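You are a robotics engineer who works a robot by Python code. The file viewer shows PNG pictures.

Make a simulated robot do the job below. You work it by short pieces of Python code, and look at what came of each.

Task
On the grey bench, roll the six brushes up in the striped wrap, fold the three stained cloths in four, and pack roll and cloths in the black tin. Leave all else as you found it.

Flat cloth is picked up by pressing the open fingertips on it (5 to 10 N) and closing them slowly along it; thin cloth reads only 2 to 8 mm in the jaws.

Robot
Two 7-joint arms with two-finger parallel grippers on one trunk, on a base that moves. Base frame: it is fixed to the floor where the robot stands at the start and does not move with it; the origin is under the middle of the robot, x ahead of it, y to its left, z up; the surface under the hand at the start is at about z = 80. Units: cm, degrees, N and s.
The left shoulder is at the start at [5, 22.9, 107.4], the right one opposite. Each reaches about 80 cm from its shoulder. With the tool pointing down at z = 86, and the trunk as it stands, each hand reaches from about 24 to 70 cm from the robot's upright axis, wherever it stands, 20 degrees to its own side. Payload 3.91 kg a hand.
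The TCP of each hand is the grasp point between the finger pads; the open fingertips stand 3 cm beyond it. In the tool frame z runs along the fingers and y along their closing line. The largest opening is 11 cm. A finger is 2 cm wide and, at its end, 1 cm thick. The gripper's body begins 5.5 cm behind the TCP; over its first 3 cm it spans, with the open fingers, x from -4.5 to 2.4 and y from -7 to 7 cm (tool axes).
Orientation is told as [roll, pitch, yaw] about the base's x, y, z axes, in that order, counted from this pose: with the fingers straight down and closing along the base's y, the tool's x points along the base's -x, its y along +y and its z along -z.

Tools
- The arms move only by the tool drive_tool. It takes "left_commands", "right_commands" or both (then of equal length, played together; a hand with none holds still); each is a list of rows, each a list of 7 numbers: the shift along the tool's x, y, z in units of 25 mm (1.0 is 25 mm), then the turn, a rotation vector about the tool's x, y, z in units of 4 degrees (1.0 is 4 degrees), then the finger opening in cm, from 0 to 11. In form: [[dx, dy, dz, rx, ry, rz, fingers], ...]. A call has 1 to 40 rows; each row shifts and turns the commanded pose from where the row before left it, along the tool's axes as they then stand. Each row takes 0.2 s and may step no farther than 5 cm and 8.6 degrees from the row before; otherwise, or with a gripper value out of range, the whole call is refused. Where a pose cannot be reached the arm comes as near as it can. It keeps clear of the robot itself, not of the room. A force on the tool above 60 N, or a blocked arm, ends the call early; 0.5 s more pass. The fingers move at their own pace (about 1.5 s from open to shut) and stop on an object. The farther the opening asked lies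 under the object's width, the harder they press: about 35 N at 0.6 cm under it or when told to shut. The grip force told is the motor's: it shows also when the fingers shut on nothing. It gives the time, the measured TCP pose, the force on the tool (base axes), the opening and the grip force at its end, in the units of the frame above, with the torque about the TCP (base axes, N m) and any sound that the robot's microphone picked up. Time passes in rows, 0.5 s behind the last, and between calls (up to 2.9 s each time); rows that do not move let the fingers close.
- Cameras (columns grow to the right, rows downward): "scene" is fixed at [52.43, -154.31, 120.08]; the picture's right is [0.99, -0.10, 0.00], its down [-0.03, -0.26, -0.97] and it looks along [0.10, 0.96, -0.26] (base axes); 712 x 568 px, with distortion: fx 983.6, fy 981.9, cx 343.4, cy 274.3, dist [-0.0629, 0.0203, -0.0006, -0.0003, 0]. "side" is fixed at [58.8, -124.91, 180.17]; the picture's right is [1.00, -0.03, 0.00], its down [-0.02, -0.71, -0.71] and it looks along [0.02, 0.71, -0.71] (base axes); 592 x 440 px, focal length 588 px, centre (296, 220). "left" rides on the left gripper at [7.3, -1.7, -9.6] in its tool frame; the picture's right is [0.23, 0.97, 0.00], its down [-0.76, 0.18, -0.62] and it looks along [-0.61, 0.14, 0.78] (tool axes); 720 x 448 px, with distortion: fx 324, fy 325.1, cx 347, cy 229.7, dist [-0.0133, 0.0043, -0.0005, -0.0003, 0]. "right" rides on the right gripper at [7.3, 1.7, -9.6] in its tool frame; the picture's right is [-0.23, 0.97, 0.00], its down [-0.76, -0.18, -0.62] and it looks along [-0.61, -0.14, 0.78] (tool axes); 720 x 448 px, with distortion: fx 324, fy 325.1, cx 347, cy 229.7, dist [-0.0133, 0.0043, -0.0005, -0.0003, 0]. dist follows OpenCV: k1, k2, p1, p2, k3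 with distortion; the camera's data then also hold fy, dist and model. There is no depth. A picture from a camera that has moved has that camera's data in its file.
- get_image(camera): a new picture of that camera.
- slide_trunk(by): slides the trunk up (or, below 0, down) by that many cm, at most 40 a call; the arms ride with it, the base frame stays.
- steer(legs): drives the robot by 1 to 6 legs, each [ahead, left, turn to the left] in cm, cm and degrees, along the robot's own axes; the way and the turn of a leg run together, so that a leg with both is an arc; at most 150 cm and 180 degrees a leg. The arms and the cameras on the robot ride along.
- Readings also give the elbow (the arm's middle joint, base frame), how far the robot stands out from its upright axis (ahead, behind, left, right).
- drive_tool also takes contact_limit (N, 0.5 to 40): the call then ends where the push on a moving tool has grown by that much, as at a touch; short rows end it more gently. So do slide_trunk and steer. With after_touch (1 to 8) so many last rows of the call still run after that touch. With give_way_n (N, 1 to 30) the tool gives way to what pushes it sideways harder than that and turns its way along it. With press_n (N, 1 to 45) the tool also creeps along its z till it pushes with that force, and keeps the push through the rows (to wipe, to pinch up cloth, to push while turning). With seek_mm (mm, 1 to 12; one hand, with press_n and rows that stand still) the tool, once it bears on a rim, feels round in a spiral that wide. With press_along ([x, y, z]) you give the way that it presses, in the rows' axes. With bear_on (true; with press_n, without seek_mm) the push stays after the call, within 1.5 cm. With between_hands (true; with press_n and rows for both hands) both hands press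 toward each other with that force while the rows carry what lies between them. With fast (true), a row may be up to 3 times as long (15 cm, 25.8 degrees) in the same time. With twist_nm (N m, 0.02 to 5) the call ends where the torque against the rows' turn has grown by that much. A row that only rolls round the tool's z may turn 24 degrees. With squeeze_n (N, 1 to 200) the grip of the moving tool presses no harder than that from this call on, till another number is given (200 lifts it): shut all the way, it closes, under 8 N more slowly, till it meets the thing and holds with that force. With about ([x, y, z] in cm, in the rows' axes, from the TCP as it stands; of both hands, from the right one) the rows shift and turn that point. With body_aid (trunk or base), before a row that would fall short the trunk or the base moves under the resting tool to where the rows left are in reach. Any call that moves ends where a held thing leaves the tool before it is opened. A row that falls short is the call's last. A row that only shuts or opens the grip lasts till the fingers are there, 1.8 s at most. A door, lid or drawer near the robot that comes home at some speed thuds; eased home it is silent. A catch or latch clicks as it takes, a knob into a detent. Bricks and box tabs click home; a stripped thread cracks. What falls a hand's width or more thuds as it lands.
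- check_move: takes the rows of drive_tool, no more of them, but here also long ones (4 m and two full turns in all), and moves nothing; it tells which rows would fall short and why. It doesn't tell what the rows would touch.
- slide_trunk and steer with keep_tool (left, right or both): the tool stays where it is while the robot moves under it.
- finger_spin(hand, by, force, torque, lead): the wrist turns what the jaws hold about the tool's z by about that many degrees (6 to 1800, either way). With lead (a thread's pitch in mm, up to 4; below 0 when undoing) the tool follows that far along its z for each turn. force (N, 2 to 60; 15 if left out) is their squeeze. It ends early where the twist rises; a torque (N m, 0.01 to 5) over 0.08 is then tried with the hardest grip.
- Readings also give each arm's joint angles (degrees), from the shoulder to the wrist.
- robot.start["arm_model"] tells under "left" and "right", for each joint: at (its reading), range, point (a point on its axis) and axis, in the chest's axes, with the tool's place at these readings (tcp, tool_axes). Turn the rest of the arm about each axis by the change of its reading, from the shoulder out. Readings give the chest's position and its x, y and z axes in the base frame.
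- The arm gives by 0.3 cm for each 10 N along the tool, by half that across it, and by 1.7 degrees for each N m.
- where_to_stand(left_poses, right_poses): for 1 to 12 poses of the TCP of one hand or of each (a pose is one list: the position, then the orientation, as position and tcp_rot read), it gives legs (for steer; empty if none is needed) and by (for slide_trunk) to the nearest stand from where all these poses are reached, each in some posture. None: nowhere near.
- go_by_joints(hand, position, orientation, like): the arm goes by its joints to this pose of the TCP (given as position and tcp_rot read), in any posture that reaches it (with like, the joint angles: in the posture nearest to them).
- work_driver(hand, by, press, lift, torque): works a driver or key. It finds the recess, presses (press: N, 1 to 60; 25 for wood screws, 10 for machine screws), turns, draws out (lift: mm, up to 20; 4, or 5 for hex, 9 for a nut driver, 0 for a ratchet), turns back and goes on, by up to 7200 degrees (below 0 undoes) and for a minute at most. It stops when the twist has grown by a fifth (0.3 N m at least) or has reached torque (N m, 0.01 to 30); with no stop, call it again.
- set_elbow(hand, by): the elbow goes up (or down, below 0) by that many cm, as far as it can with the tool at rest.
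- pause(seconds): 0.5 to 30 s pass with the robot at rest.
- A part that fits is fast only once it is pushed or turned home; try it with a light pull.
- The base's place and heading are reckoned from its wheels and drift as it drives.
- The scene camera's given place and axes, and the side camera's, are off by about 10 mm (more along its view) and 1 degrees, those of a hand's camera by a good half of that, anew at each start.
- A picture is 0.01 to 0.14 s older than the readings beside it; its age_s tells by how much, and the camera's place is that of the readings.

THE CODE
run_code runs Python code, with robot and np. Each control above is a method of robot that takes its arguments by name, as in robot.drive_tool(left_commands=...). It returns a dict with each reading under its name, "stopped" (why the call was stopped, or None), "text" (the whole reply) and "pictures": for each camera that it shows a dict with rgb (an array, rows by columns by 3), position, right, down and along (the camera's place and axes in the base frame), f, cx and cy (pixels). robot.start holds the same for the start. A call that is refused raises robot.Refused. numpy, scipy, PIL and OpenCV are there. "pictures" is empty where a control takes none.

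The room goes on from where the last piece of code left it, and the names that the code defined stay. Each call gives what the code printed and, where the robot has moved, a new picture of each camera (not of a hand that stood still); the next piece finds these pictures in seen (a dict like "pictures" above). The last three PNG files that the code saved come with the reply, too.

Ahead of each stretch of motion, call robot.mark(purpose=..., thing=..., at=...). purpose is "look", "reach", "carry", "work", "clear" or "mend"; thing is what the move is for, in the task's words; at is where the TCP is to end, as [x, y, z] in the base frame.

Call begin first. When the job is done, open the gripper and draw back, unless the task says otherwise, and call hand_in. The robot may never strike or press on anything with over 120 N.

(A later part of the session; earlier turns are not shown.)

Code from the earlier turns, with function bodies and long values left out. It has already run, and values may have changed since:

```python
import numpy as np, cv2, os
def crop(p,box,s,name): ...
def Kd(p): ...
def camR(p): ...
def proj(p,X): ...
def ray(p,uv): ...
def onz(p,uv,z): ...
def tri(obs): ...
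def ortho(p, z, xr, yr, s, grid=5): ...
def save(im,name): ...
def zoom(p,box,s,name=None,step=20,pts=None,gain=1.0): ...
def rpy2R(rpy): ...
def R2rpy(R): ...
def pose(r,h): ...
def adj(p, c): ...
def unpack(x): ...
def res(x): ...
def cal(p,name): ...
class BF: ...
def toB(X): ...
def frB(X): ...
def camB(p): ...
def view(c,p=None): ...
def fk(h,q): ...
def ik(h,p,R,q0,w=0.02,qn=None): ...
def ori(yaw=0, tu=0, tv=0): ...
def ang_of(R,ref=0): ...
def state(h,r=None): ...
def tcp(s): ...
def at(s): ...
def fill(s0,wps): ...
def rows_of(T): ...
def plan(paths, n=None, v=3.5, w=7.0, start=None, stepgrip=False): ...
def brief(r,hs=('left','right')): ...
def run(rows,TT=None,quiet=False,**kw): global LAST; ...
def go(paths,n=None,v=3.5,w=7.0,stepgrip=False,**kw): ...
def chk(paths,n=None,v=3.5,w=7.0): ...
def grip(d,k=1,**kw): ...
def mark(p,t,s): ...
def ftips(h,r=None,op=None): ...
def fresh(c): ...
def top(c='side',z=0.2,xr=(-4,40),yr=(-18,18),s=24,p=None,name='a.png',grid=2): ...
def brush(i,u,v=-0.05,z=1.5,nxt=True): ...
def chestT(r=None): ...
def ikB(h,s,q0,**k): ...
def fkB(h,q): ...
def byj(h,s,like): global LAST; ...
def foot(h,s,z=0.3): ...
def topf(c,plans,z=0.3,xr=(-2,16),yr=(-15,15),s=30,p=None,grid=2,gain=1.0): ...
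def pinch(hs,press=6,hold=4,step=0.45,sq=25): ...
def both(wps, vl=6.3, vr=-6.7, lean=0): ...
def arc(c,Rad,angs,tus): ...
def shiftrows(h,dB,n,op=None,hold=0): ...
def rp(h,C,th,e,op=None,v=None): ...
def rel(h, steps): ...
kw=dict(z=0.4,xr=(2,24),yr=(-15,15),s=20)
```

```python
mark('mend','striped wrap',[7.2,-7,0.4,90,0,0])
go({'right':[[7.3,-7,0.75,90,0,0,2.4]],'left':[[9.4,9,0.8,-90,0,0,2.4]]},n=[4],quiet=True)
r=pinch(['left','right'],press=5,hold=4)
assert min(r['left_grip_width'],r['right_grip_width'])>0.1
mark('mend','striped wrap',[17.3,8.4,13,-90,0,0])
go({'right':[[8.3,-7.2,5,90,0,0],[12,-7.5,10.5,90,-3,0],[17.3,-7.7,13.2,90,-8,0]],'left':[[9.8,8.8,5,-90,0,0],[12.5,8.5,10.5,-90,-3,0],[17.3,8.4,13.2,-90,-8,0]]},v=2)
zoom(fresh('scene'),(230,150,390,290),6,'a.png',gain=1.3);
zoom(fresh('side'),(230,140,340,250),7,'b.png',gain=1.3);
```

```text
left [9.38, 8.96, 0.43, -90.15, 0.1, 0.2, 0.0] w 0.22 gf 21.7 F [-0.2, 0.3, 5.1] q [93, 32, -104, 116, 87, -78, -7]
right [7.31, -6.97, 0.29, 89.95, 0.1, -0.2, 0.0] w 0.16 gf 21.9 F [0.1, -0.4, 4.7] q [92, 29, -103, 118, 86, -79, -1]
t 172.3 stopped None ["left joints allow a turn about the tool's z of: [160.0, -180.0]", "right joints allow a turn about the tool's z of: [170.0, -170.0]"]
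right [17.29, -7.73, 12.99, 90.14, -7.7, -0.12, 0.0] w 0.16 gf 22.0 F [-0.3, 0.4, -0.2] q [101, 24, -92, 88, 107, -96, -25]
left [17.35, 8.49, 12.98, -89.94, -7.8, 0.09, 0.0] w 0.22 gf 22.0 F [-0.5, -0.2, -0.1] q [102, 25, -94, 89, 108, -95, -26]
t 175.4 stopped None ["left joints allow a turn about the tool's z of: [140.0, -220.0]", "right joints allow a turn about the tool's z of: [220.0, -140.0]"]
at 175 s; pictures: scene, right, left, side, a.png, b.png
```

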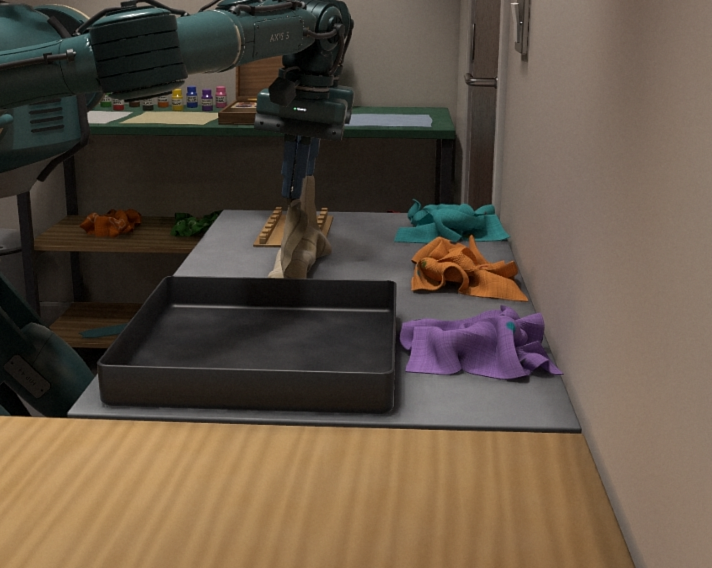

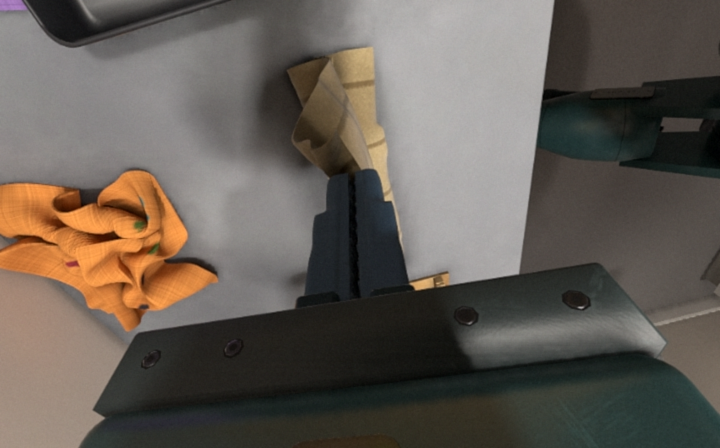

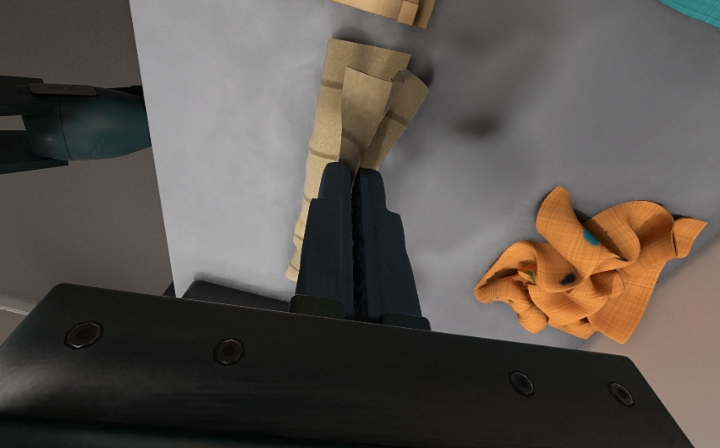

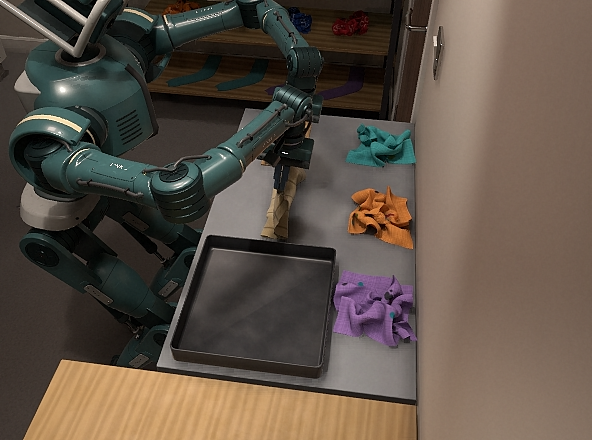

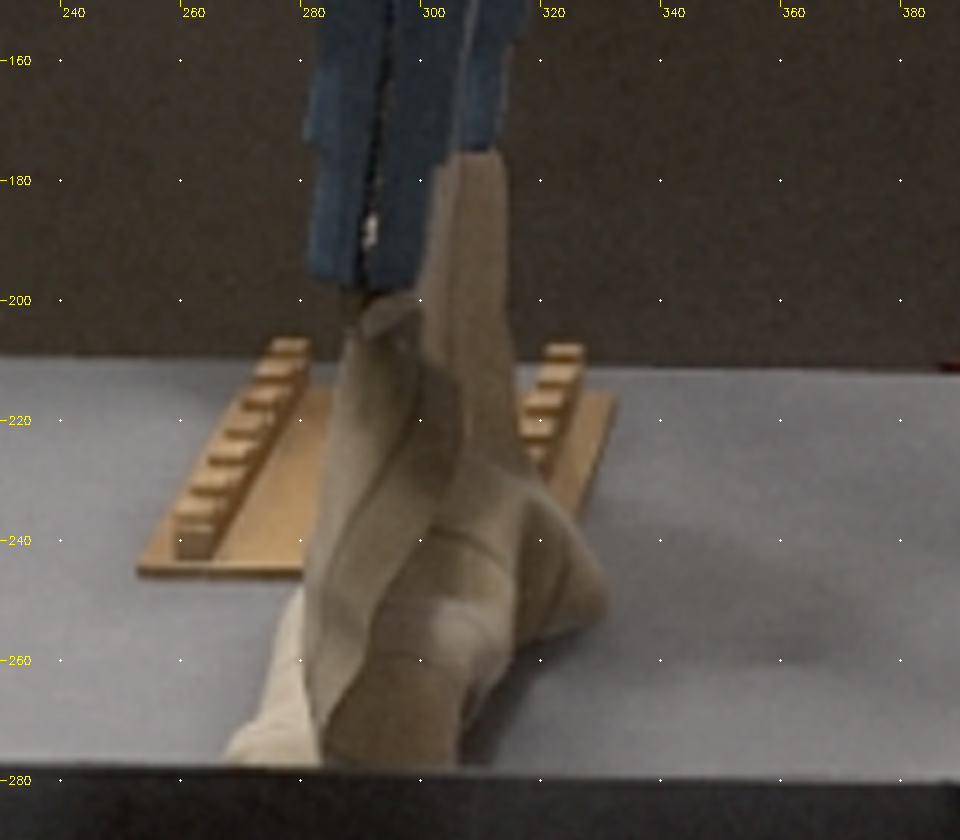

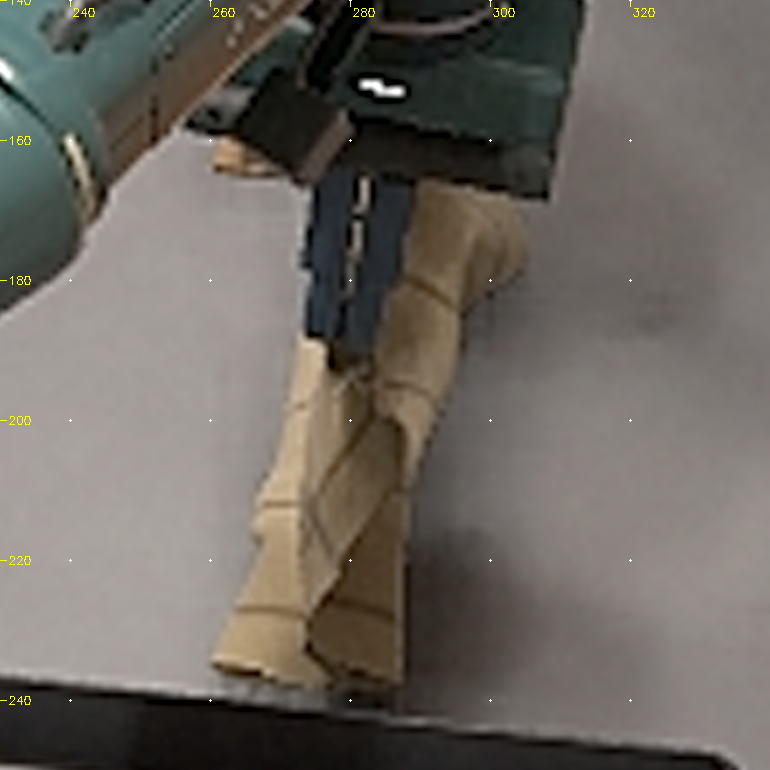

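```python
mark('mend','striped wrap',[27,8.4,11.5,-90,-8,0])
go(both([(20,15.8,-8),(27,12.0,-8)],vl=8.4,vr=-7.7),v=2)
zoom(fresh('scene'),(250,170,410,290),6,'a.png',gain=1.3);
zoom(fresh('side'),(240,140,350,250),7,'b.png',gain=1.3);
```

```text
left [26.94, 8.39, 11.95, -89.96, -8.2, -0.11, 0.0] w 0.22 gf 21.1 F [-0.5, -0.3, -0.3] q [99, 12, -95, 57, 105, -98, -46]
right [26.97, -7.72, 11.91, 90.13, -8.3, -0.12, 0.0] w 0.16 gf 22.4 F [-0.3, 0.4, 0.2] q [98, 12, -94, 56, 104, -99, -45]
t 177.4 stopped None ["left joints allow a turn about the tool's z of: [120.0, -220.0]", "right joints allow a turn about the tool's z of: [220.0, -120.0]"]
at 177 s; pictures: scene, right, left, side, a.png, b.png
```

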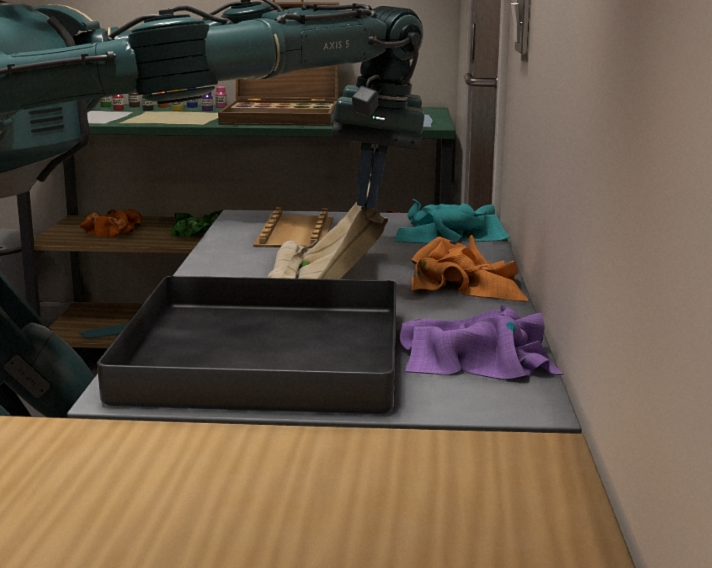

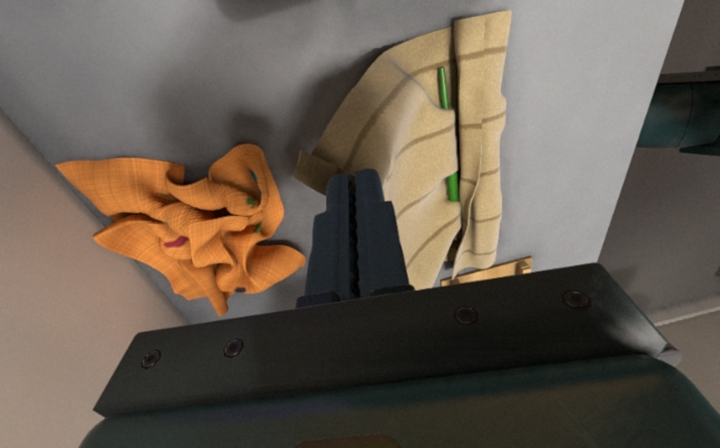

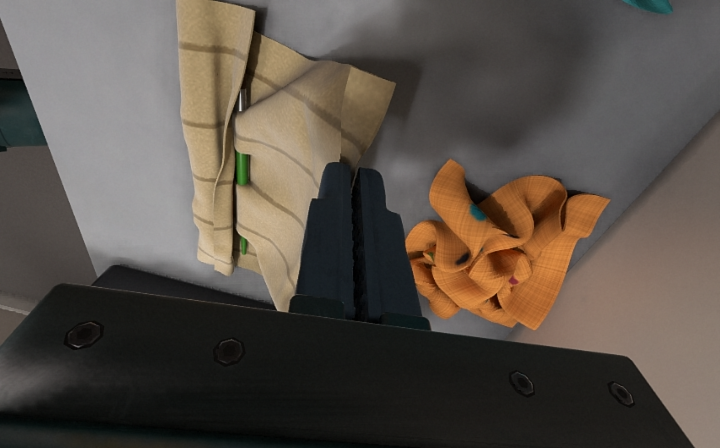

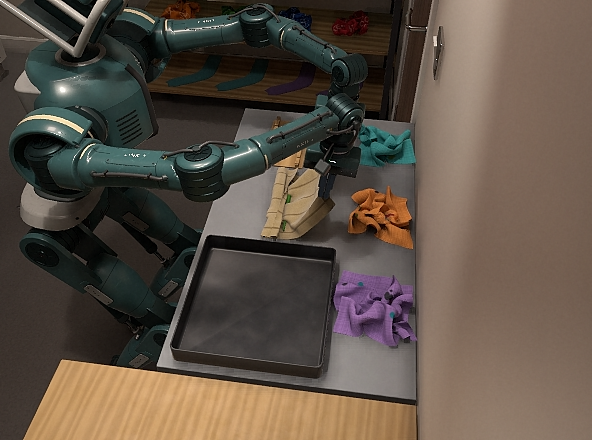

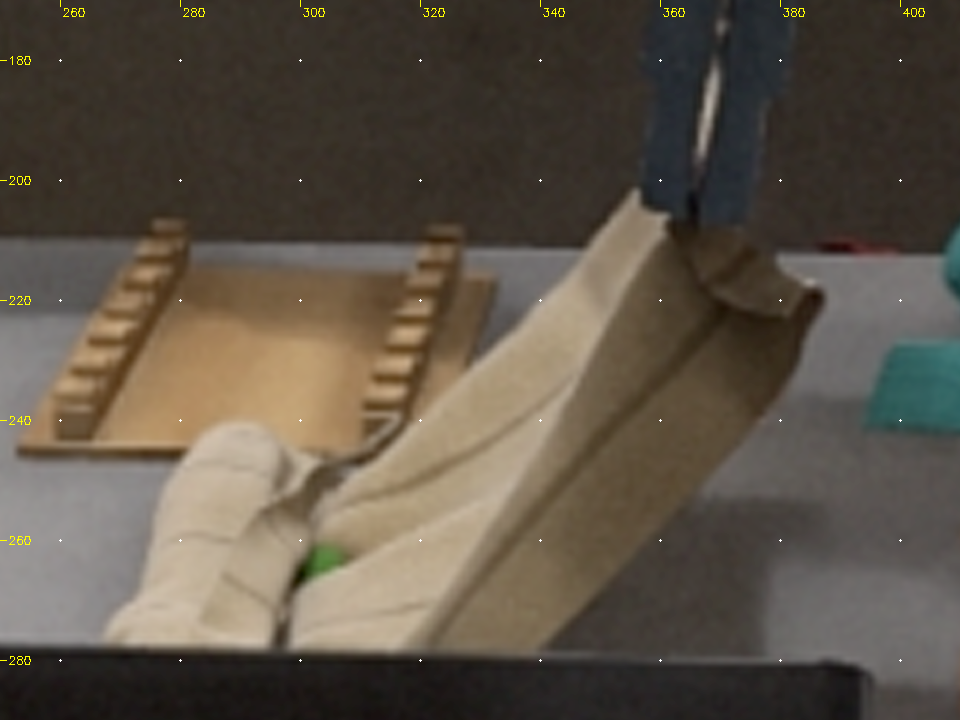

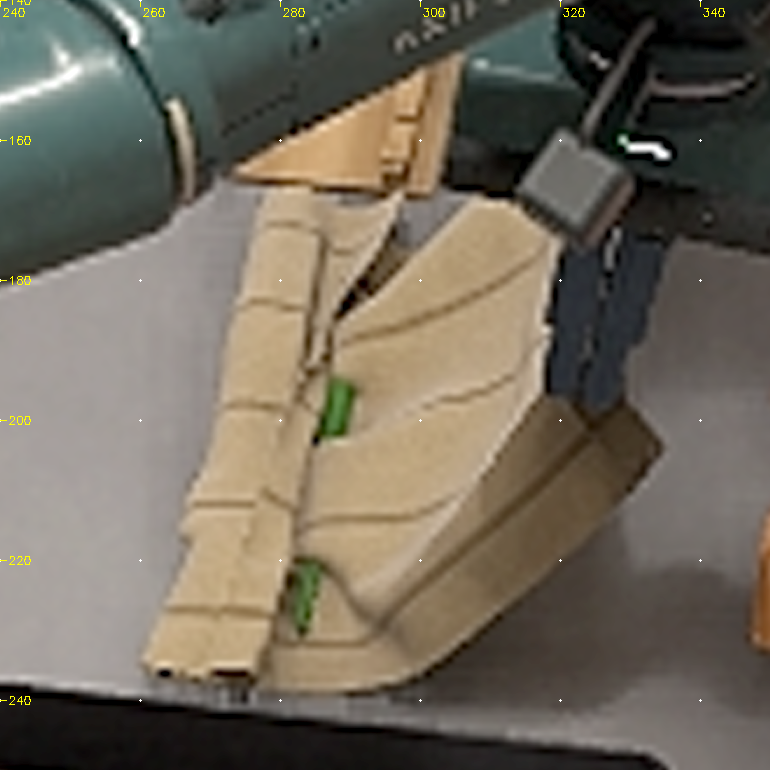

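```python
WP=both([(31.3,7.0,2),(35.6,7.3,12),(31.0,4.0,0),(30.2,1.6,-6)],vl=8.4,vr=-7.7)
chk(WP,v=1.8)
mark('mend','striped wrap',[30.2,8.4,1.6,-90,-6,0])
go(WP,v=1.8)
kw=dict(z=0.6,xr=(12,36),yr=(-15,15),s=20)
save(np.hstack([topf(c,[],p=fresh(c),gain=1.2,**kw) for c in('left','right','side')]),'a.png')
```

```text
14 rows: every row is in reach
left [30.17, 8.36, 1.56, -89.95, -6.2, -0.01, 0.0] w 0.22 gf 21.8 F [-0.2, -0.5, 0.1] q [89, 8, -98, 45, 98, -88, -53]
right [30.17, -7.68, 1.58, 89.76, -6.1, 0.13, 0.0] w 0.16 gf 21.2 F [-0.1, 0.4, 0.0] q [89, 7, -97, 45, 98, -88, -52]
t 180.6 stopped None ["left joints allow a turn about the tool's z of: [120.0, -230.0]", "right joints allow a turn about the tool's z of: [220.0, -120.0]"]
at 181 s; pictures: scene, right, left, side, a.png
```

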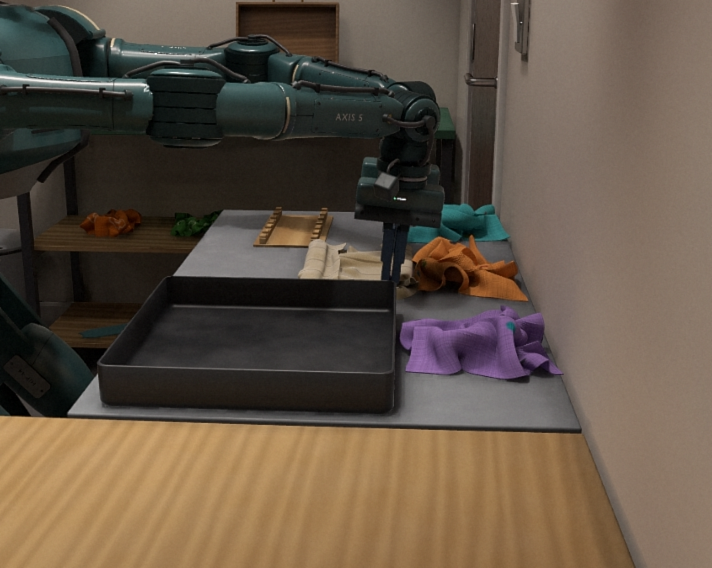

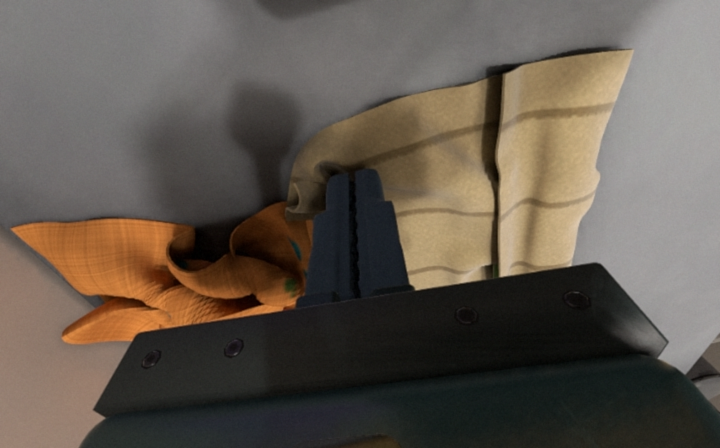

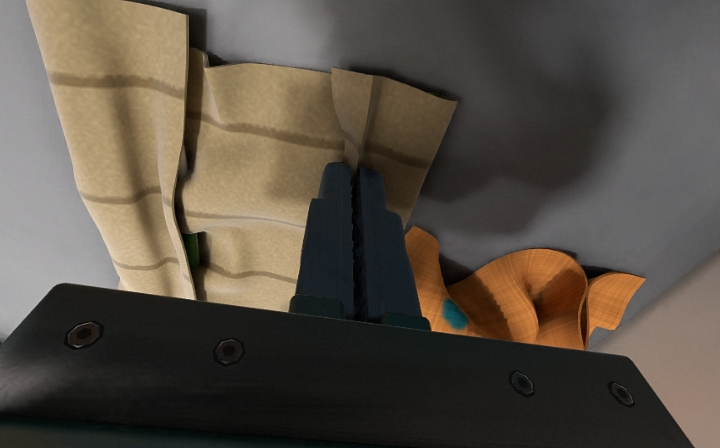

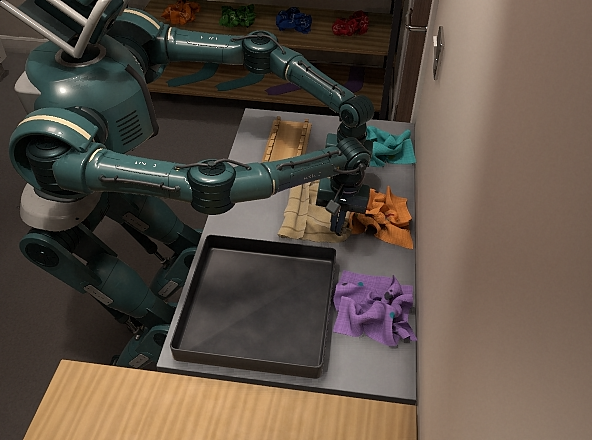

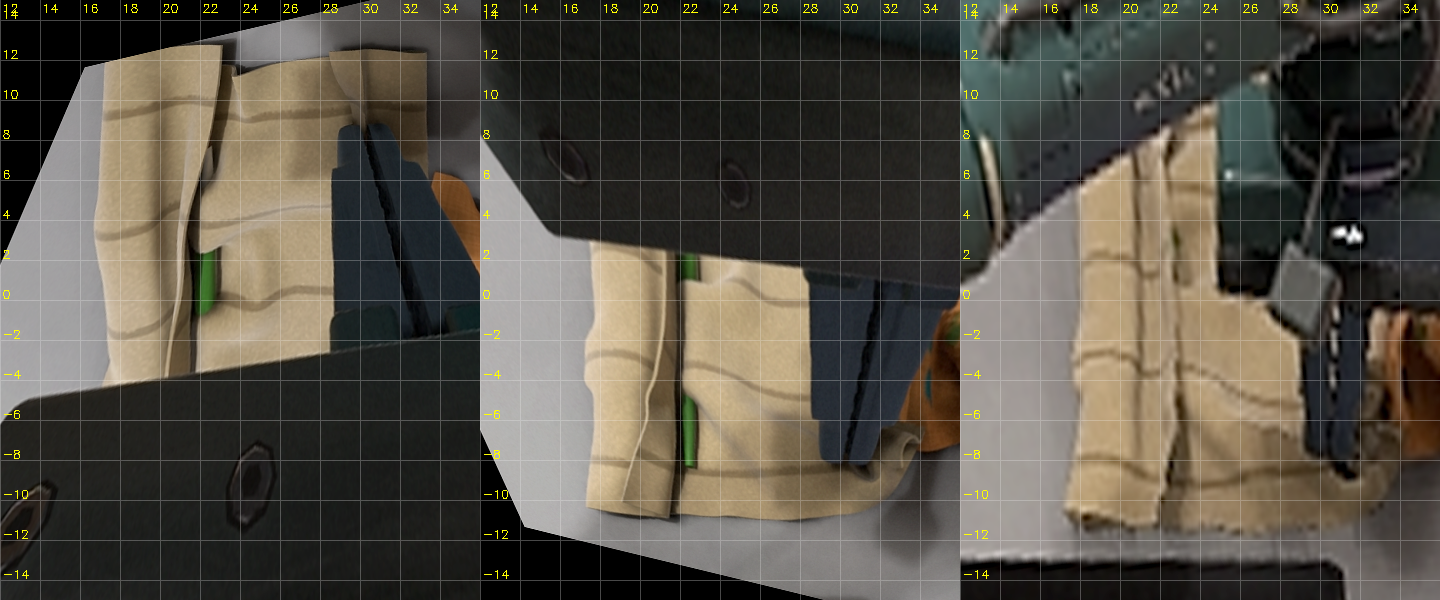

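```python
a=zoom(fresh('right'),(420,40,640,290),3,gain=1.3); b=zoom(fresh('left'),(90,40,310,290),3,gain=1.3)
save(np.hstack([a,b]),'a.png')
zoom(fresh('scene'),(290,230,390,285),9,'b.png',step=10,gain=1.2);
```

```text
at 181 s; pictures: a.png, b.png
```

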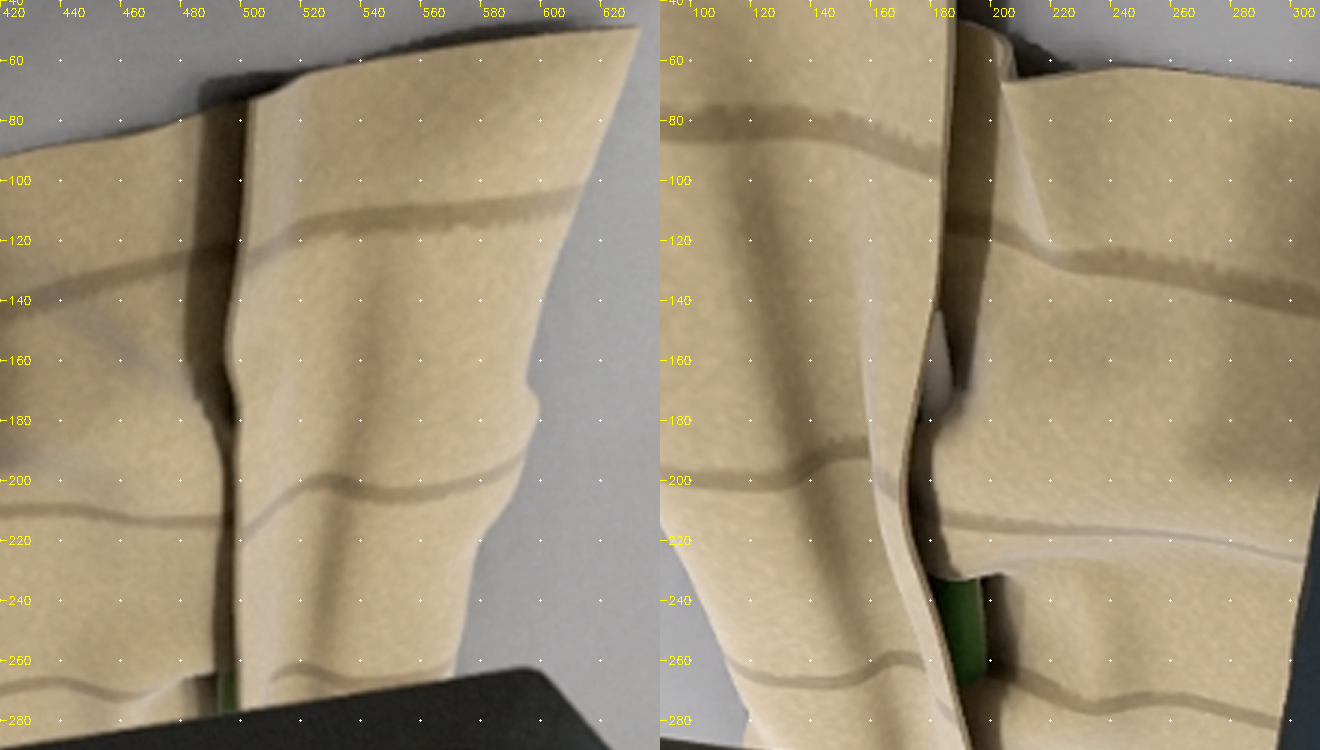

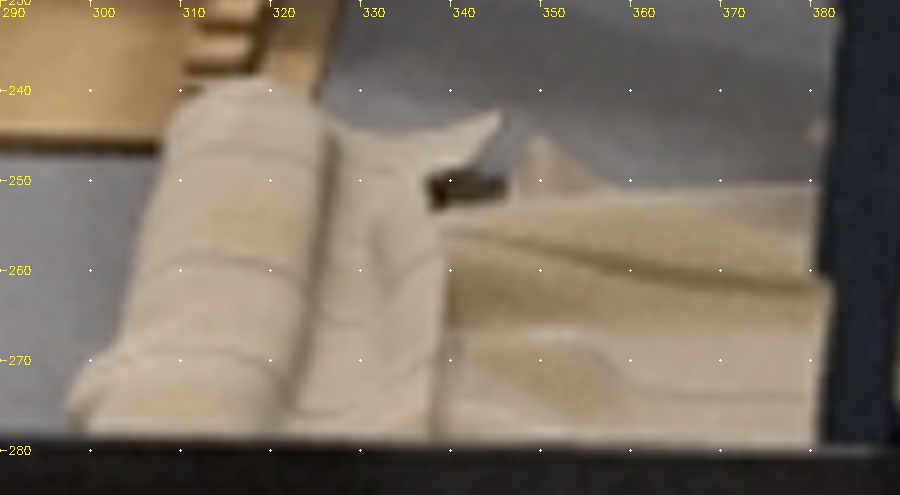

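```python
grip({'left':2.0,'right':2.0},quiet=True)
mark('mend','green brush',[22.4,8,0.6,-90,0,0])
go({'left':[[30.3,8.4,4.2,-90,-4,0,2.4],[26.3,8.0,3.8,-90,0,0,2.4]],'right':[[30.3,-7.8,4.2,90,-4,0,2.0],[23.3,-10,3.5,90,0,0,0]]},n=[3,5])
kw=dict(z=0.8,xr=(14,36),yr=(-15,15),s=22)
save(np.hstack([topf(c,[],p=fresh(c),gain=1.2,**kw) for c in('left','right','side')]),'a.png')
```

```text
left [26.34, 8.06, 3.83, -89.95, 0.0, -0.3, 2.4] w 2.4 gf 0.1 F [-0.2, 0.2, 0.0] q [94, 18, -99, 72, 96, -83, -37]
right [23.32, -10.03, 3.44, 89.85, 0.2, 0.2, 0.0] w 0.0 gf 0.0 F [0.2, -0.1, 0.0] q [94, 25, -100, 84, 94, -82, -32]
t 183.9 stopped None ["left joints allow a turn about the tool's z of: [130.0, -210.0]", "right joints allow a turn about the tool's z of: [200.0, -140.0]"]
at 184 s; pictures: scene, right, left, side, a.png
```

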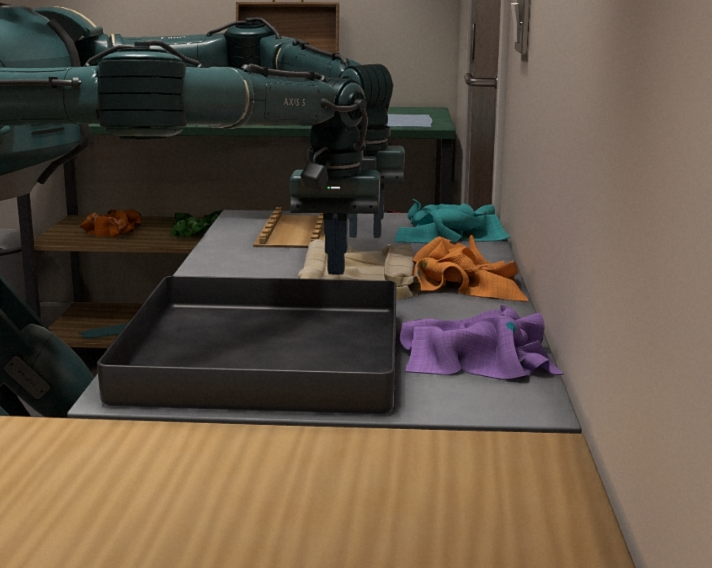

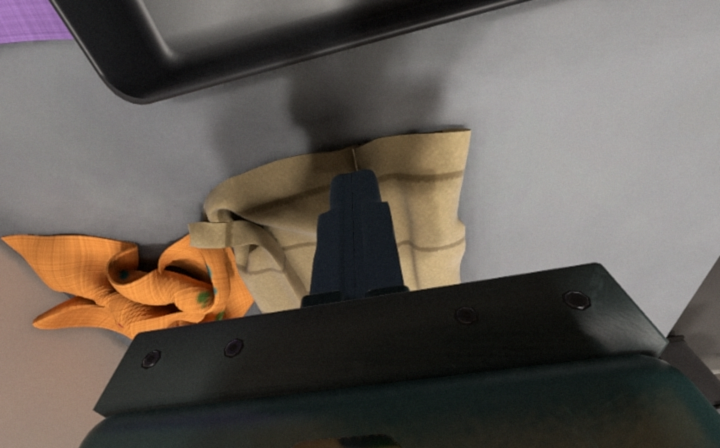

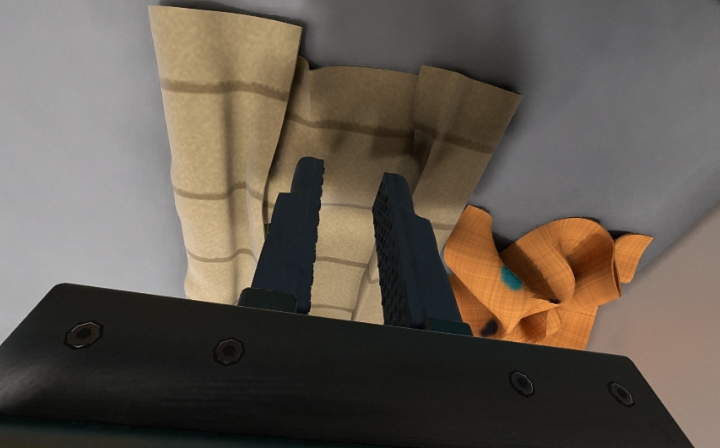

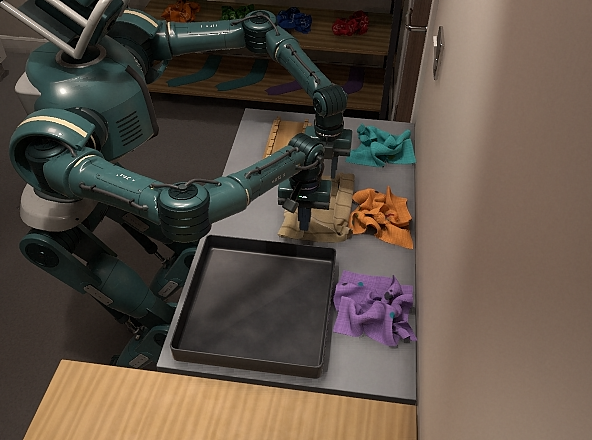

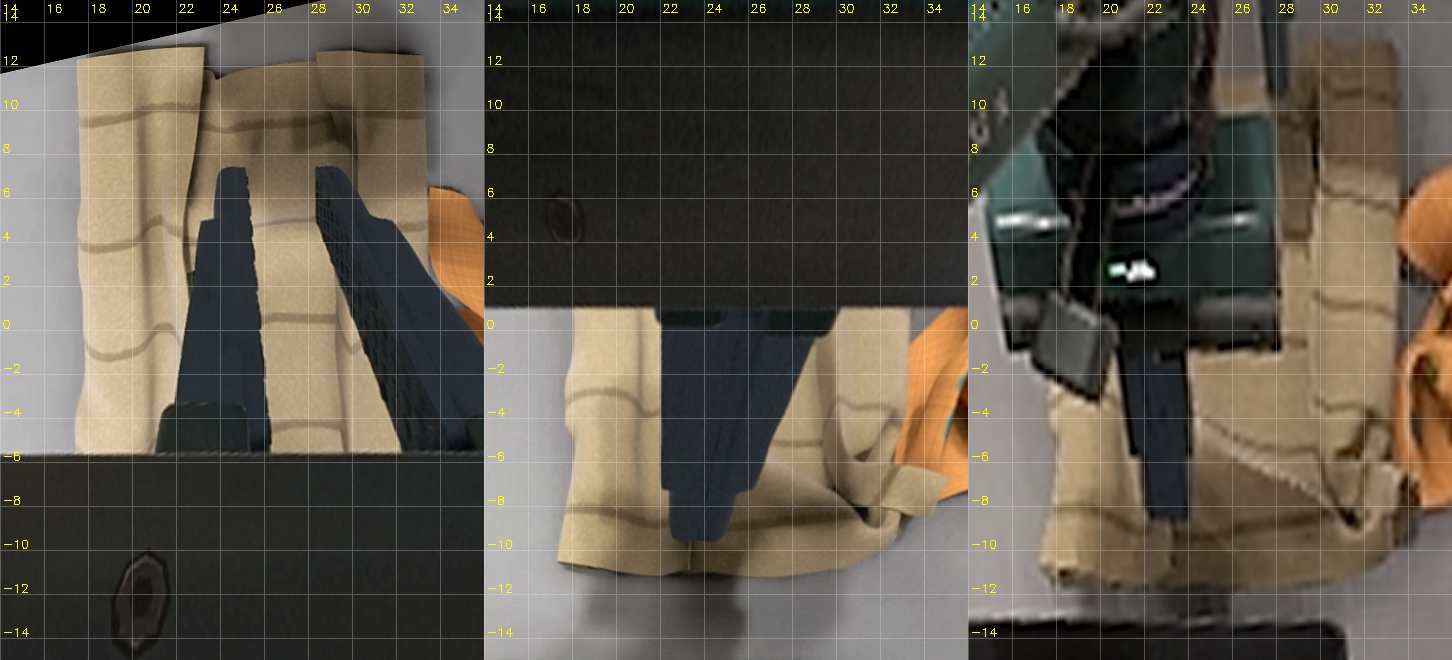

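```python
L=view('left'); Sc=view('scene')
print(tri([(L,(302,27)),(Sc,(345.5,242.5))]))
print(tri([(L,(305,57)),(Sc,(349,245))]))
zoom(L,(200,0,360,260),4,'a.png',gain=1.5);
```

```text
(array([23.31959843, 12.94240922,  1.26587981]), [array([-0.1, -0.1]), array([ 0., -0.])])
(array([23.74527508, 11.93123927,  1.16629951]), [array([4.2, 0.8]), array([-1.1, -0.1])])
at 184 s; pictures: a.png
```

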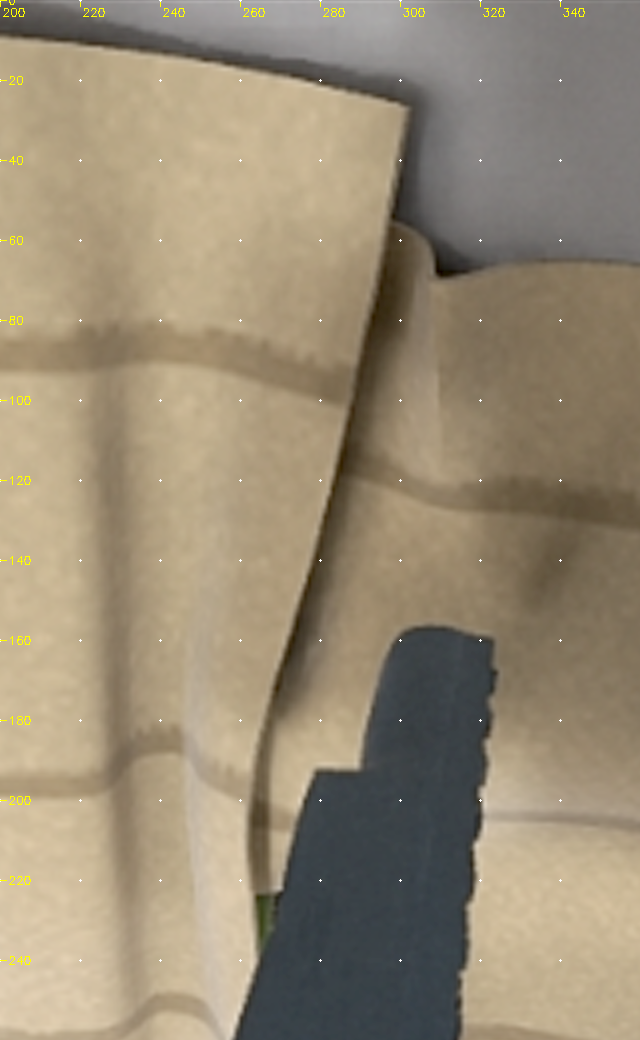

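```python
mark('mend','striped wrap',[23.2,-10,0.4,90,0,0])
go({'right':[[23.2,-10,0.9,90,0,0,0]],'left':[[25.5,8.0,0.95,-90,0,0,1.8]]},n=[4],quiet=True)
r=run({'right':[[0,0,0,0,0,0,0]]*6},press_n=8,bear_on=True)
mark('mend','green brush',[22.15,8,0.6,-90,0,0])
go({'left':[[24.5,8.0,1.05,-90,0,0],[23.7,8.0,1.55,-90,0,0],[22.15,8.0,1.6,-90,0,0]]},n=[3,3,5])
zoom(fresh('left'),(240,40,440,280),4,'a.png',gain=1.5);
```

```text
right [23.23, -9.96, 0.24, 89.85, -0.2, -0.1, 0.0] w 0.0 gf 0.0 F [-1.3, -0.7, 8.0] q [90, 24, -101, 82, 92, -80, -32]
t 186.5 stopped None ["right joints allow a turn about the tool's z of: [200.0, -140.0]"]
left [22.19, 8.01, 1.64, -89.95, -0.0, 0.2, 1.8] w 1.65 gf 0.0 F [-0.2, 0.1, 0.0] q [92, 22, -101, 84, 93, -80, -29]
t 189.0 stopped None ["left joints allow a turn about the tool's z of: [140.0, -200.0]"]
at 189 s; pictures: scene, right, left, side, a.png
```

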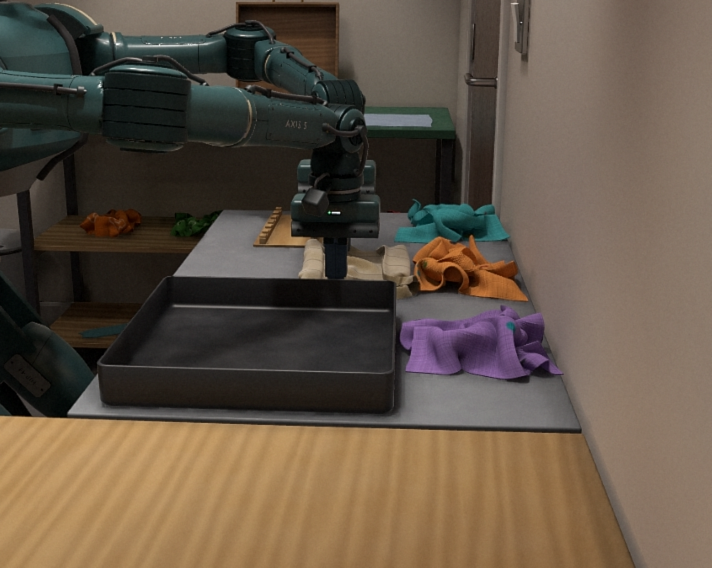

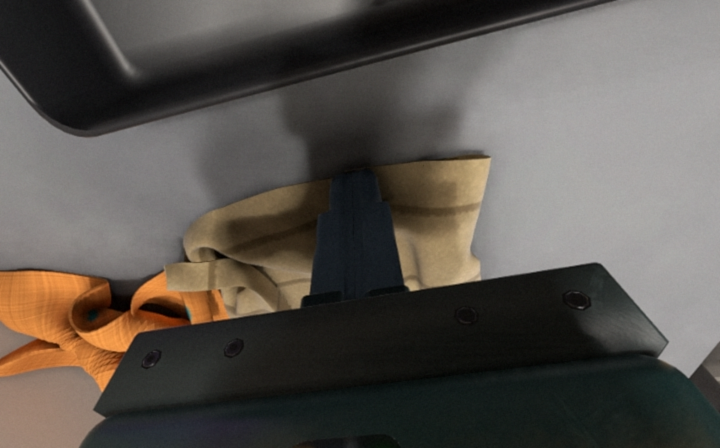

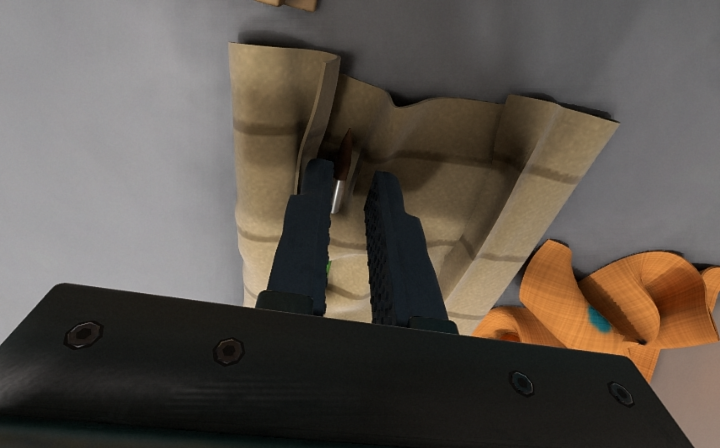

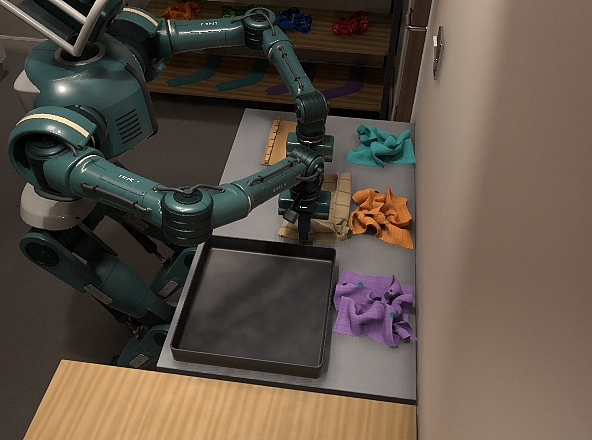

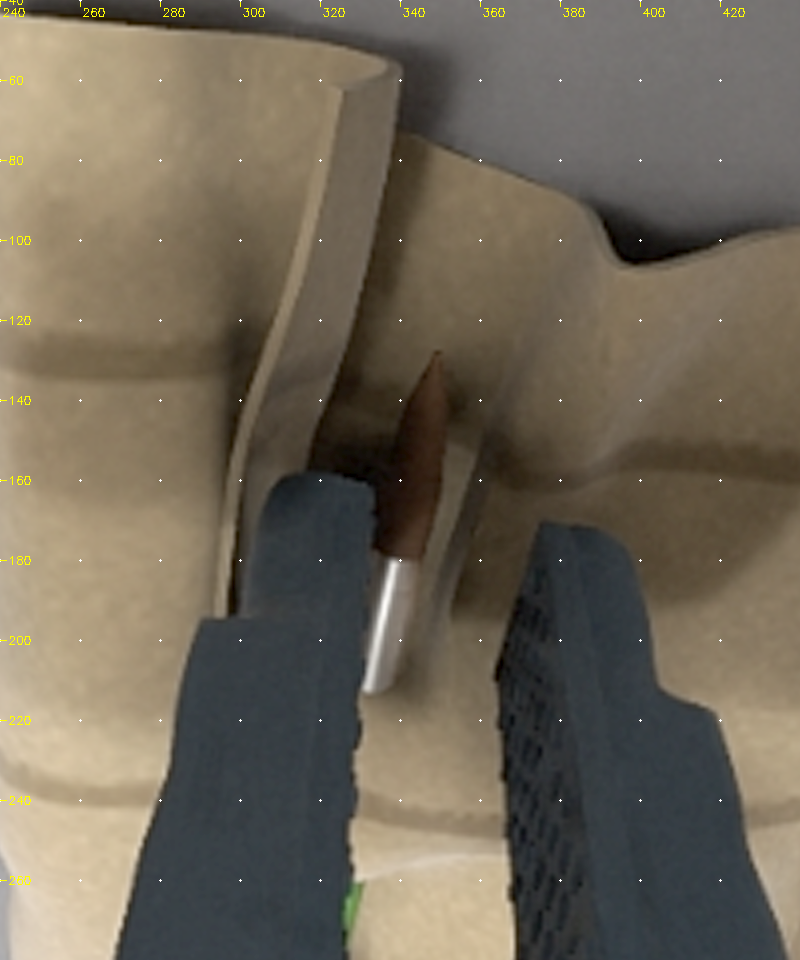

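```python
L=view('left')
for z in(0.7,1.0,1.3): print(z,onz(L,[(349,128),(340,179),(333,212),(327,266)],z).round(2).tolist())
# distance from the ferrule's apparent width (0.65 cm)
print(np.linalg.norm(onz(L,(338,190),0.9)-L['position']))
print(ftips('left').round(2))
```

```text
0.7 [[21.66, 10.06, 0.7], [21.8, 7.66, 0.7], [21.86, 5.79, 0.7], [22.27, 2.06, 0.7]]
1.0 [[21.63, 10.17, 1.0], [21.77, 7.83, 1.0], [21.82, 6.01, 1.0], [22.22, 2.36, 1.0]]
1.3 [[21.6, 10.29, 1.3], [21.74, 8.01, 1.3], [21.79, 6.22, 1.3], [22.18, 2.66, 1.3]]
14.91597130124496
[[21.36  9.01  1.64]
 [21.36  7.01  1.64]
 [23.01  9.01  1.64]
 [23.01  7.01  1.64]]
at 189 s; pictures: none, as the robot has not moved
```

```python
go({'left':[[21.75,7.7,1.5,-90,0,0,1.3],[21.75,7.7,0.5,-90,0,0,1.3]]},n=[3,4],contact_limit=3)
r=grip({'left':0},squeeze_n=30)
mark('mend','green brush',[22,10,1.3,-90,0,0])
go({'left':[[21.8,8.0,1.2,-90,0,0],[21.9,10.5,1.3,-90,0,0]]},n=[3,6],contact_limit=7)
zoom(fresh('left'),(240,60,440,320),3.5,'a.png',gain=1.5);
zoom(fresh('side'),(260,140,370,250),7,'b.png',gain=1.3);
```

```text
left [21.71, 7.75, 1.07, -89.95, 0.0, -0.3, 1.3] w 1.35 gf 0.1 F [-0.3, -0.1, 1.4] q [91, 22, -101, 85, 92, -80, -28]
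t 190.9 stopped stopped in row 7 (left hand): the force on the tool changed by as much as was asked; the commanded pose now lies on the row's line, as far along as the tool got ["left joints allow a turn about the tool's z of: [140.0, -200.0]", "stopped in row 7 (left hand): the force on the tool changed by as much as was asked; the commanded pose now lies on the row's line, as far along as the tool got"]
left [21.72, 7.75, 1.07, -90.05, 0.1, -0.3, 0.0] w 0.0 gf 14.0 F [-0.4, -0.1, 0.0] q [91, 23, -101, 85, 92, -80, -28]
t 196.1 stopped None ["left joints allow a turn about the tool's z of: [140.0, -200.0]"]
left [21.91, 10.44, 1.25, -90.05, 0.1, 0.2, 0.0] w 0.0 gf 14.2 F [-0.3, -0.0, -0.1] q [92, 26, -101, 87, 92, -80, -30]
t 198.3 stopped None ["left joints allow a turn about the tool's z of: [140.0, -200.0]"]
at 198 s; pictures: scene, left, side, a.png, b.png
```

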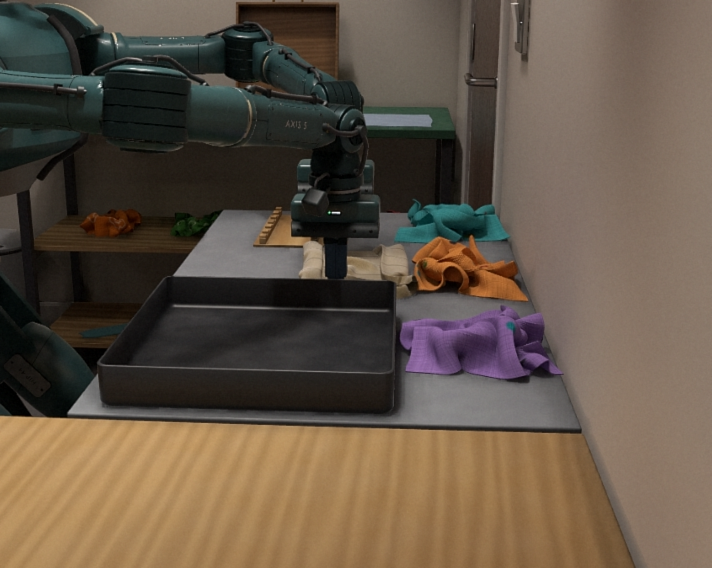

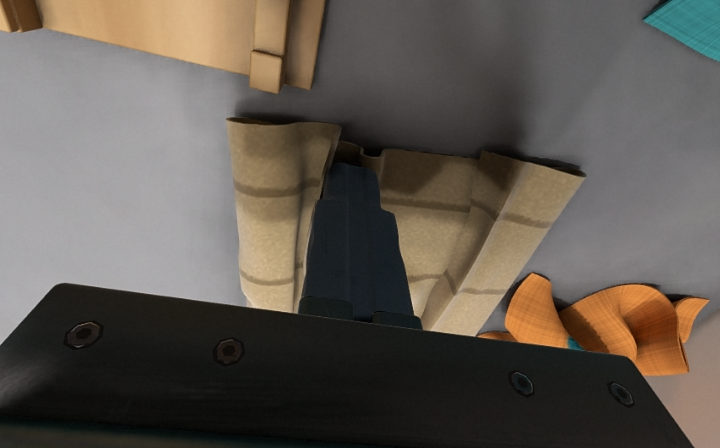

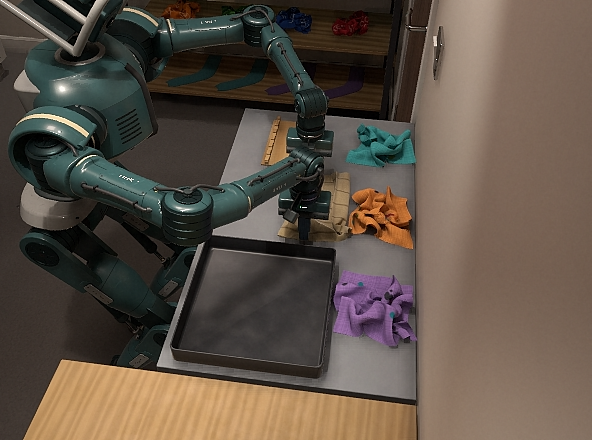

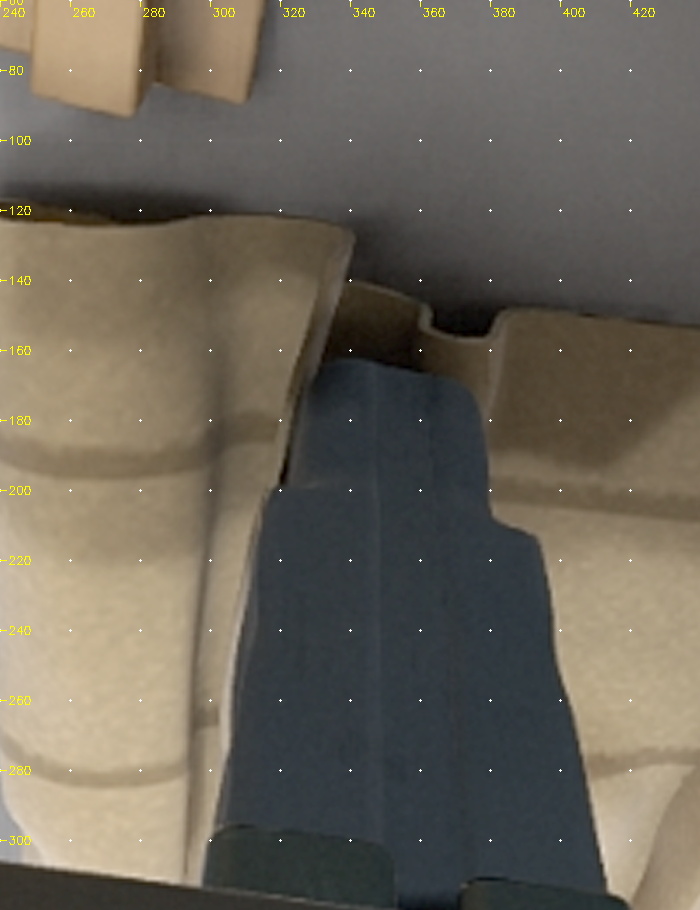

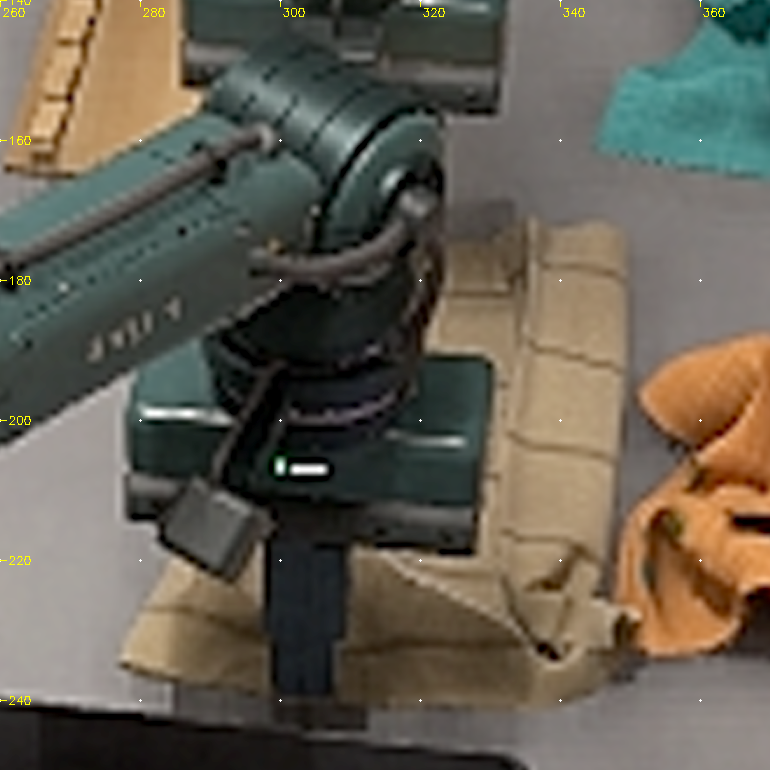

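```python
mark('mend','green brush',[22.2,7.7,1.6,-90,0,0])
go({'left':[[22.2,10.2,1.6,-90,0,0,1.8],[22.2,7.7,1.6,-90,0,0,1.8]]},n=[3,4])
L=fresh('left'); zoom(L,(260,80,420,280),5,'a.png',gain=1.6,step=10);
```

```text
left [22.17, 7.76, 1.62, -89.95, -0.1, -0.3, 1.8] w 1.84 gf 0.0 F [-0.3, 0.2, -0.1] q [91, 22, -99, 84, 92, -81, -29]
t 200.2 stopped None ["left joints allow a turn about the tool's z of: [140.0, -200.0]"]
at 200 s; pictures: scene, left, side, a.png
```

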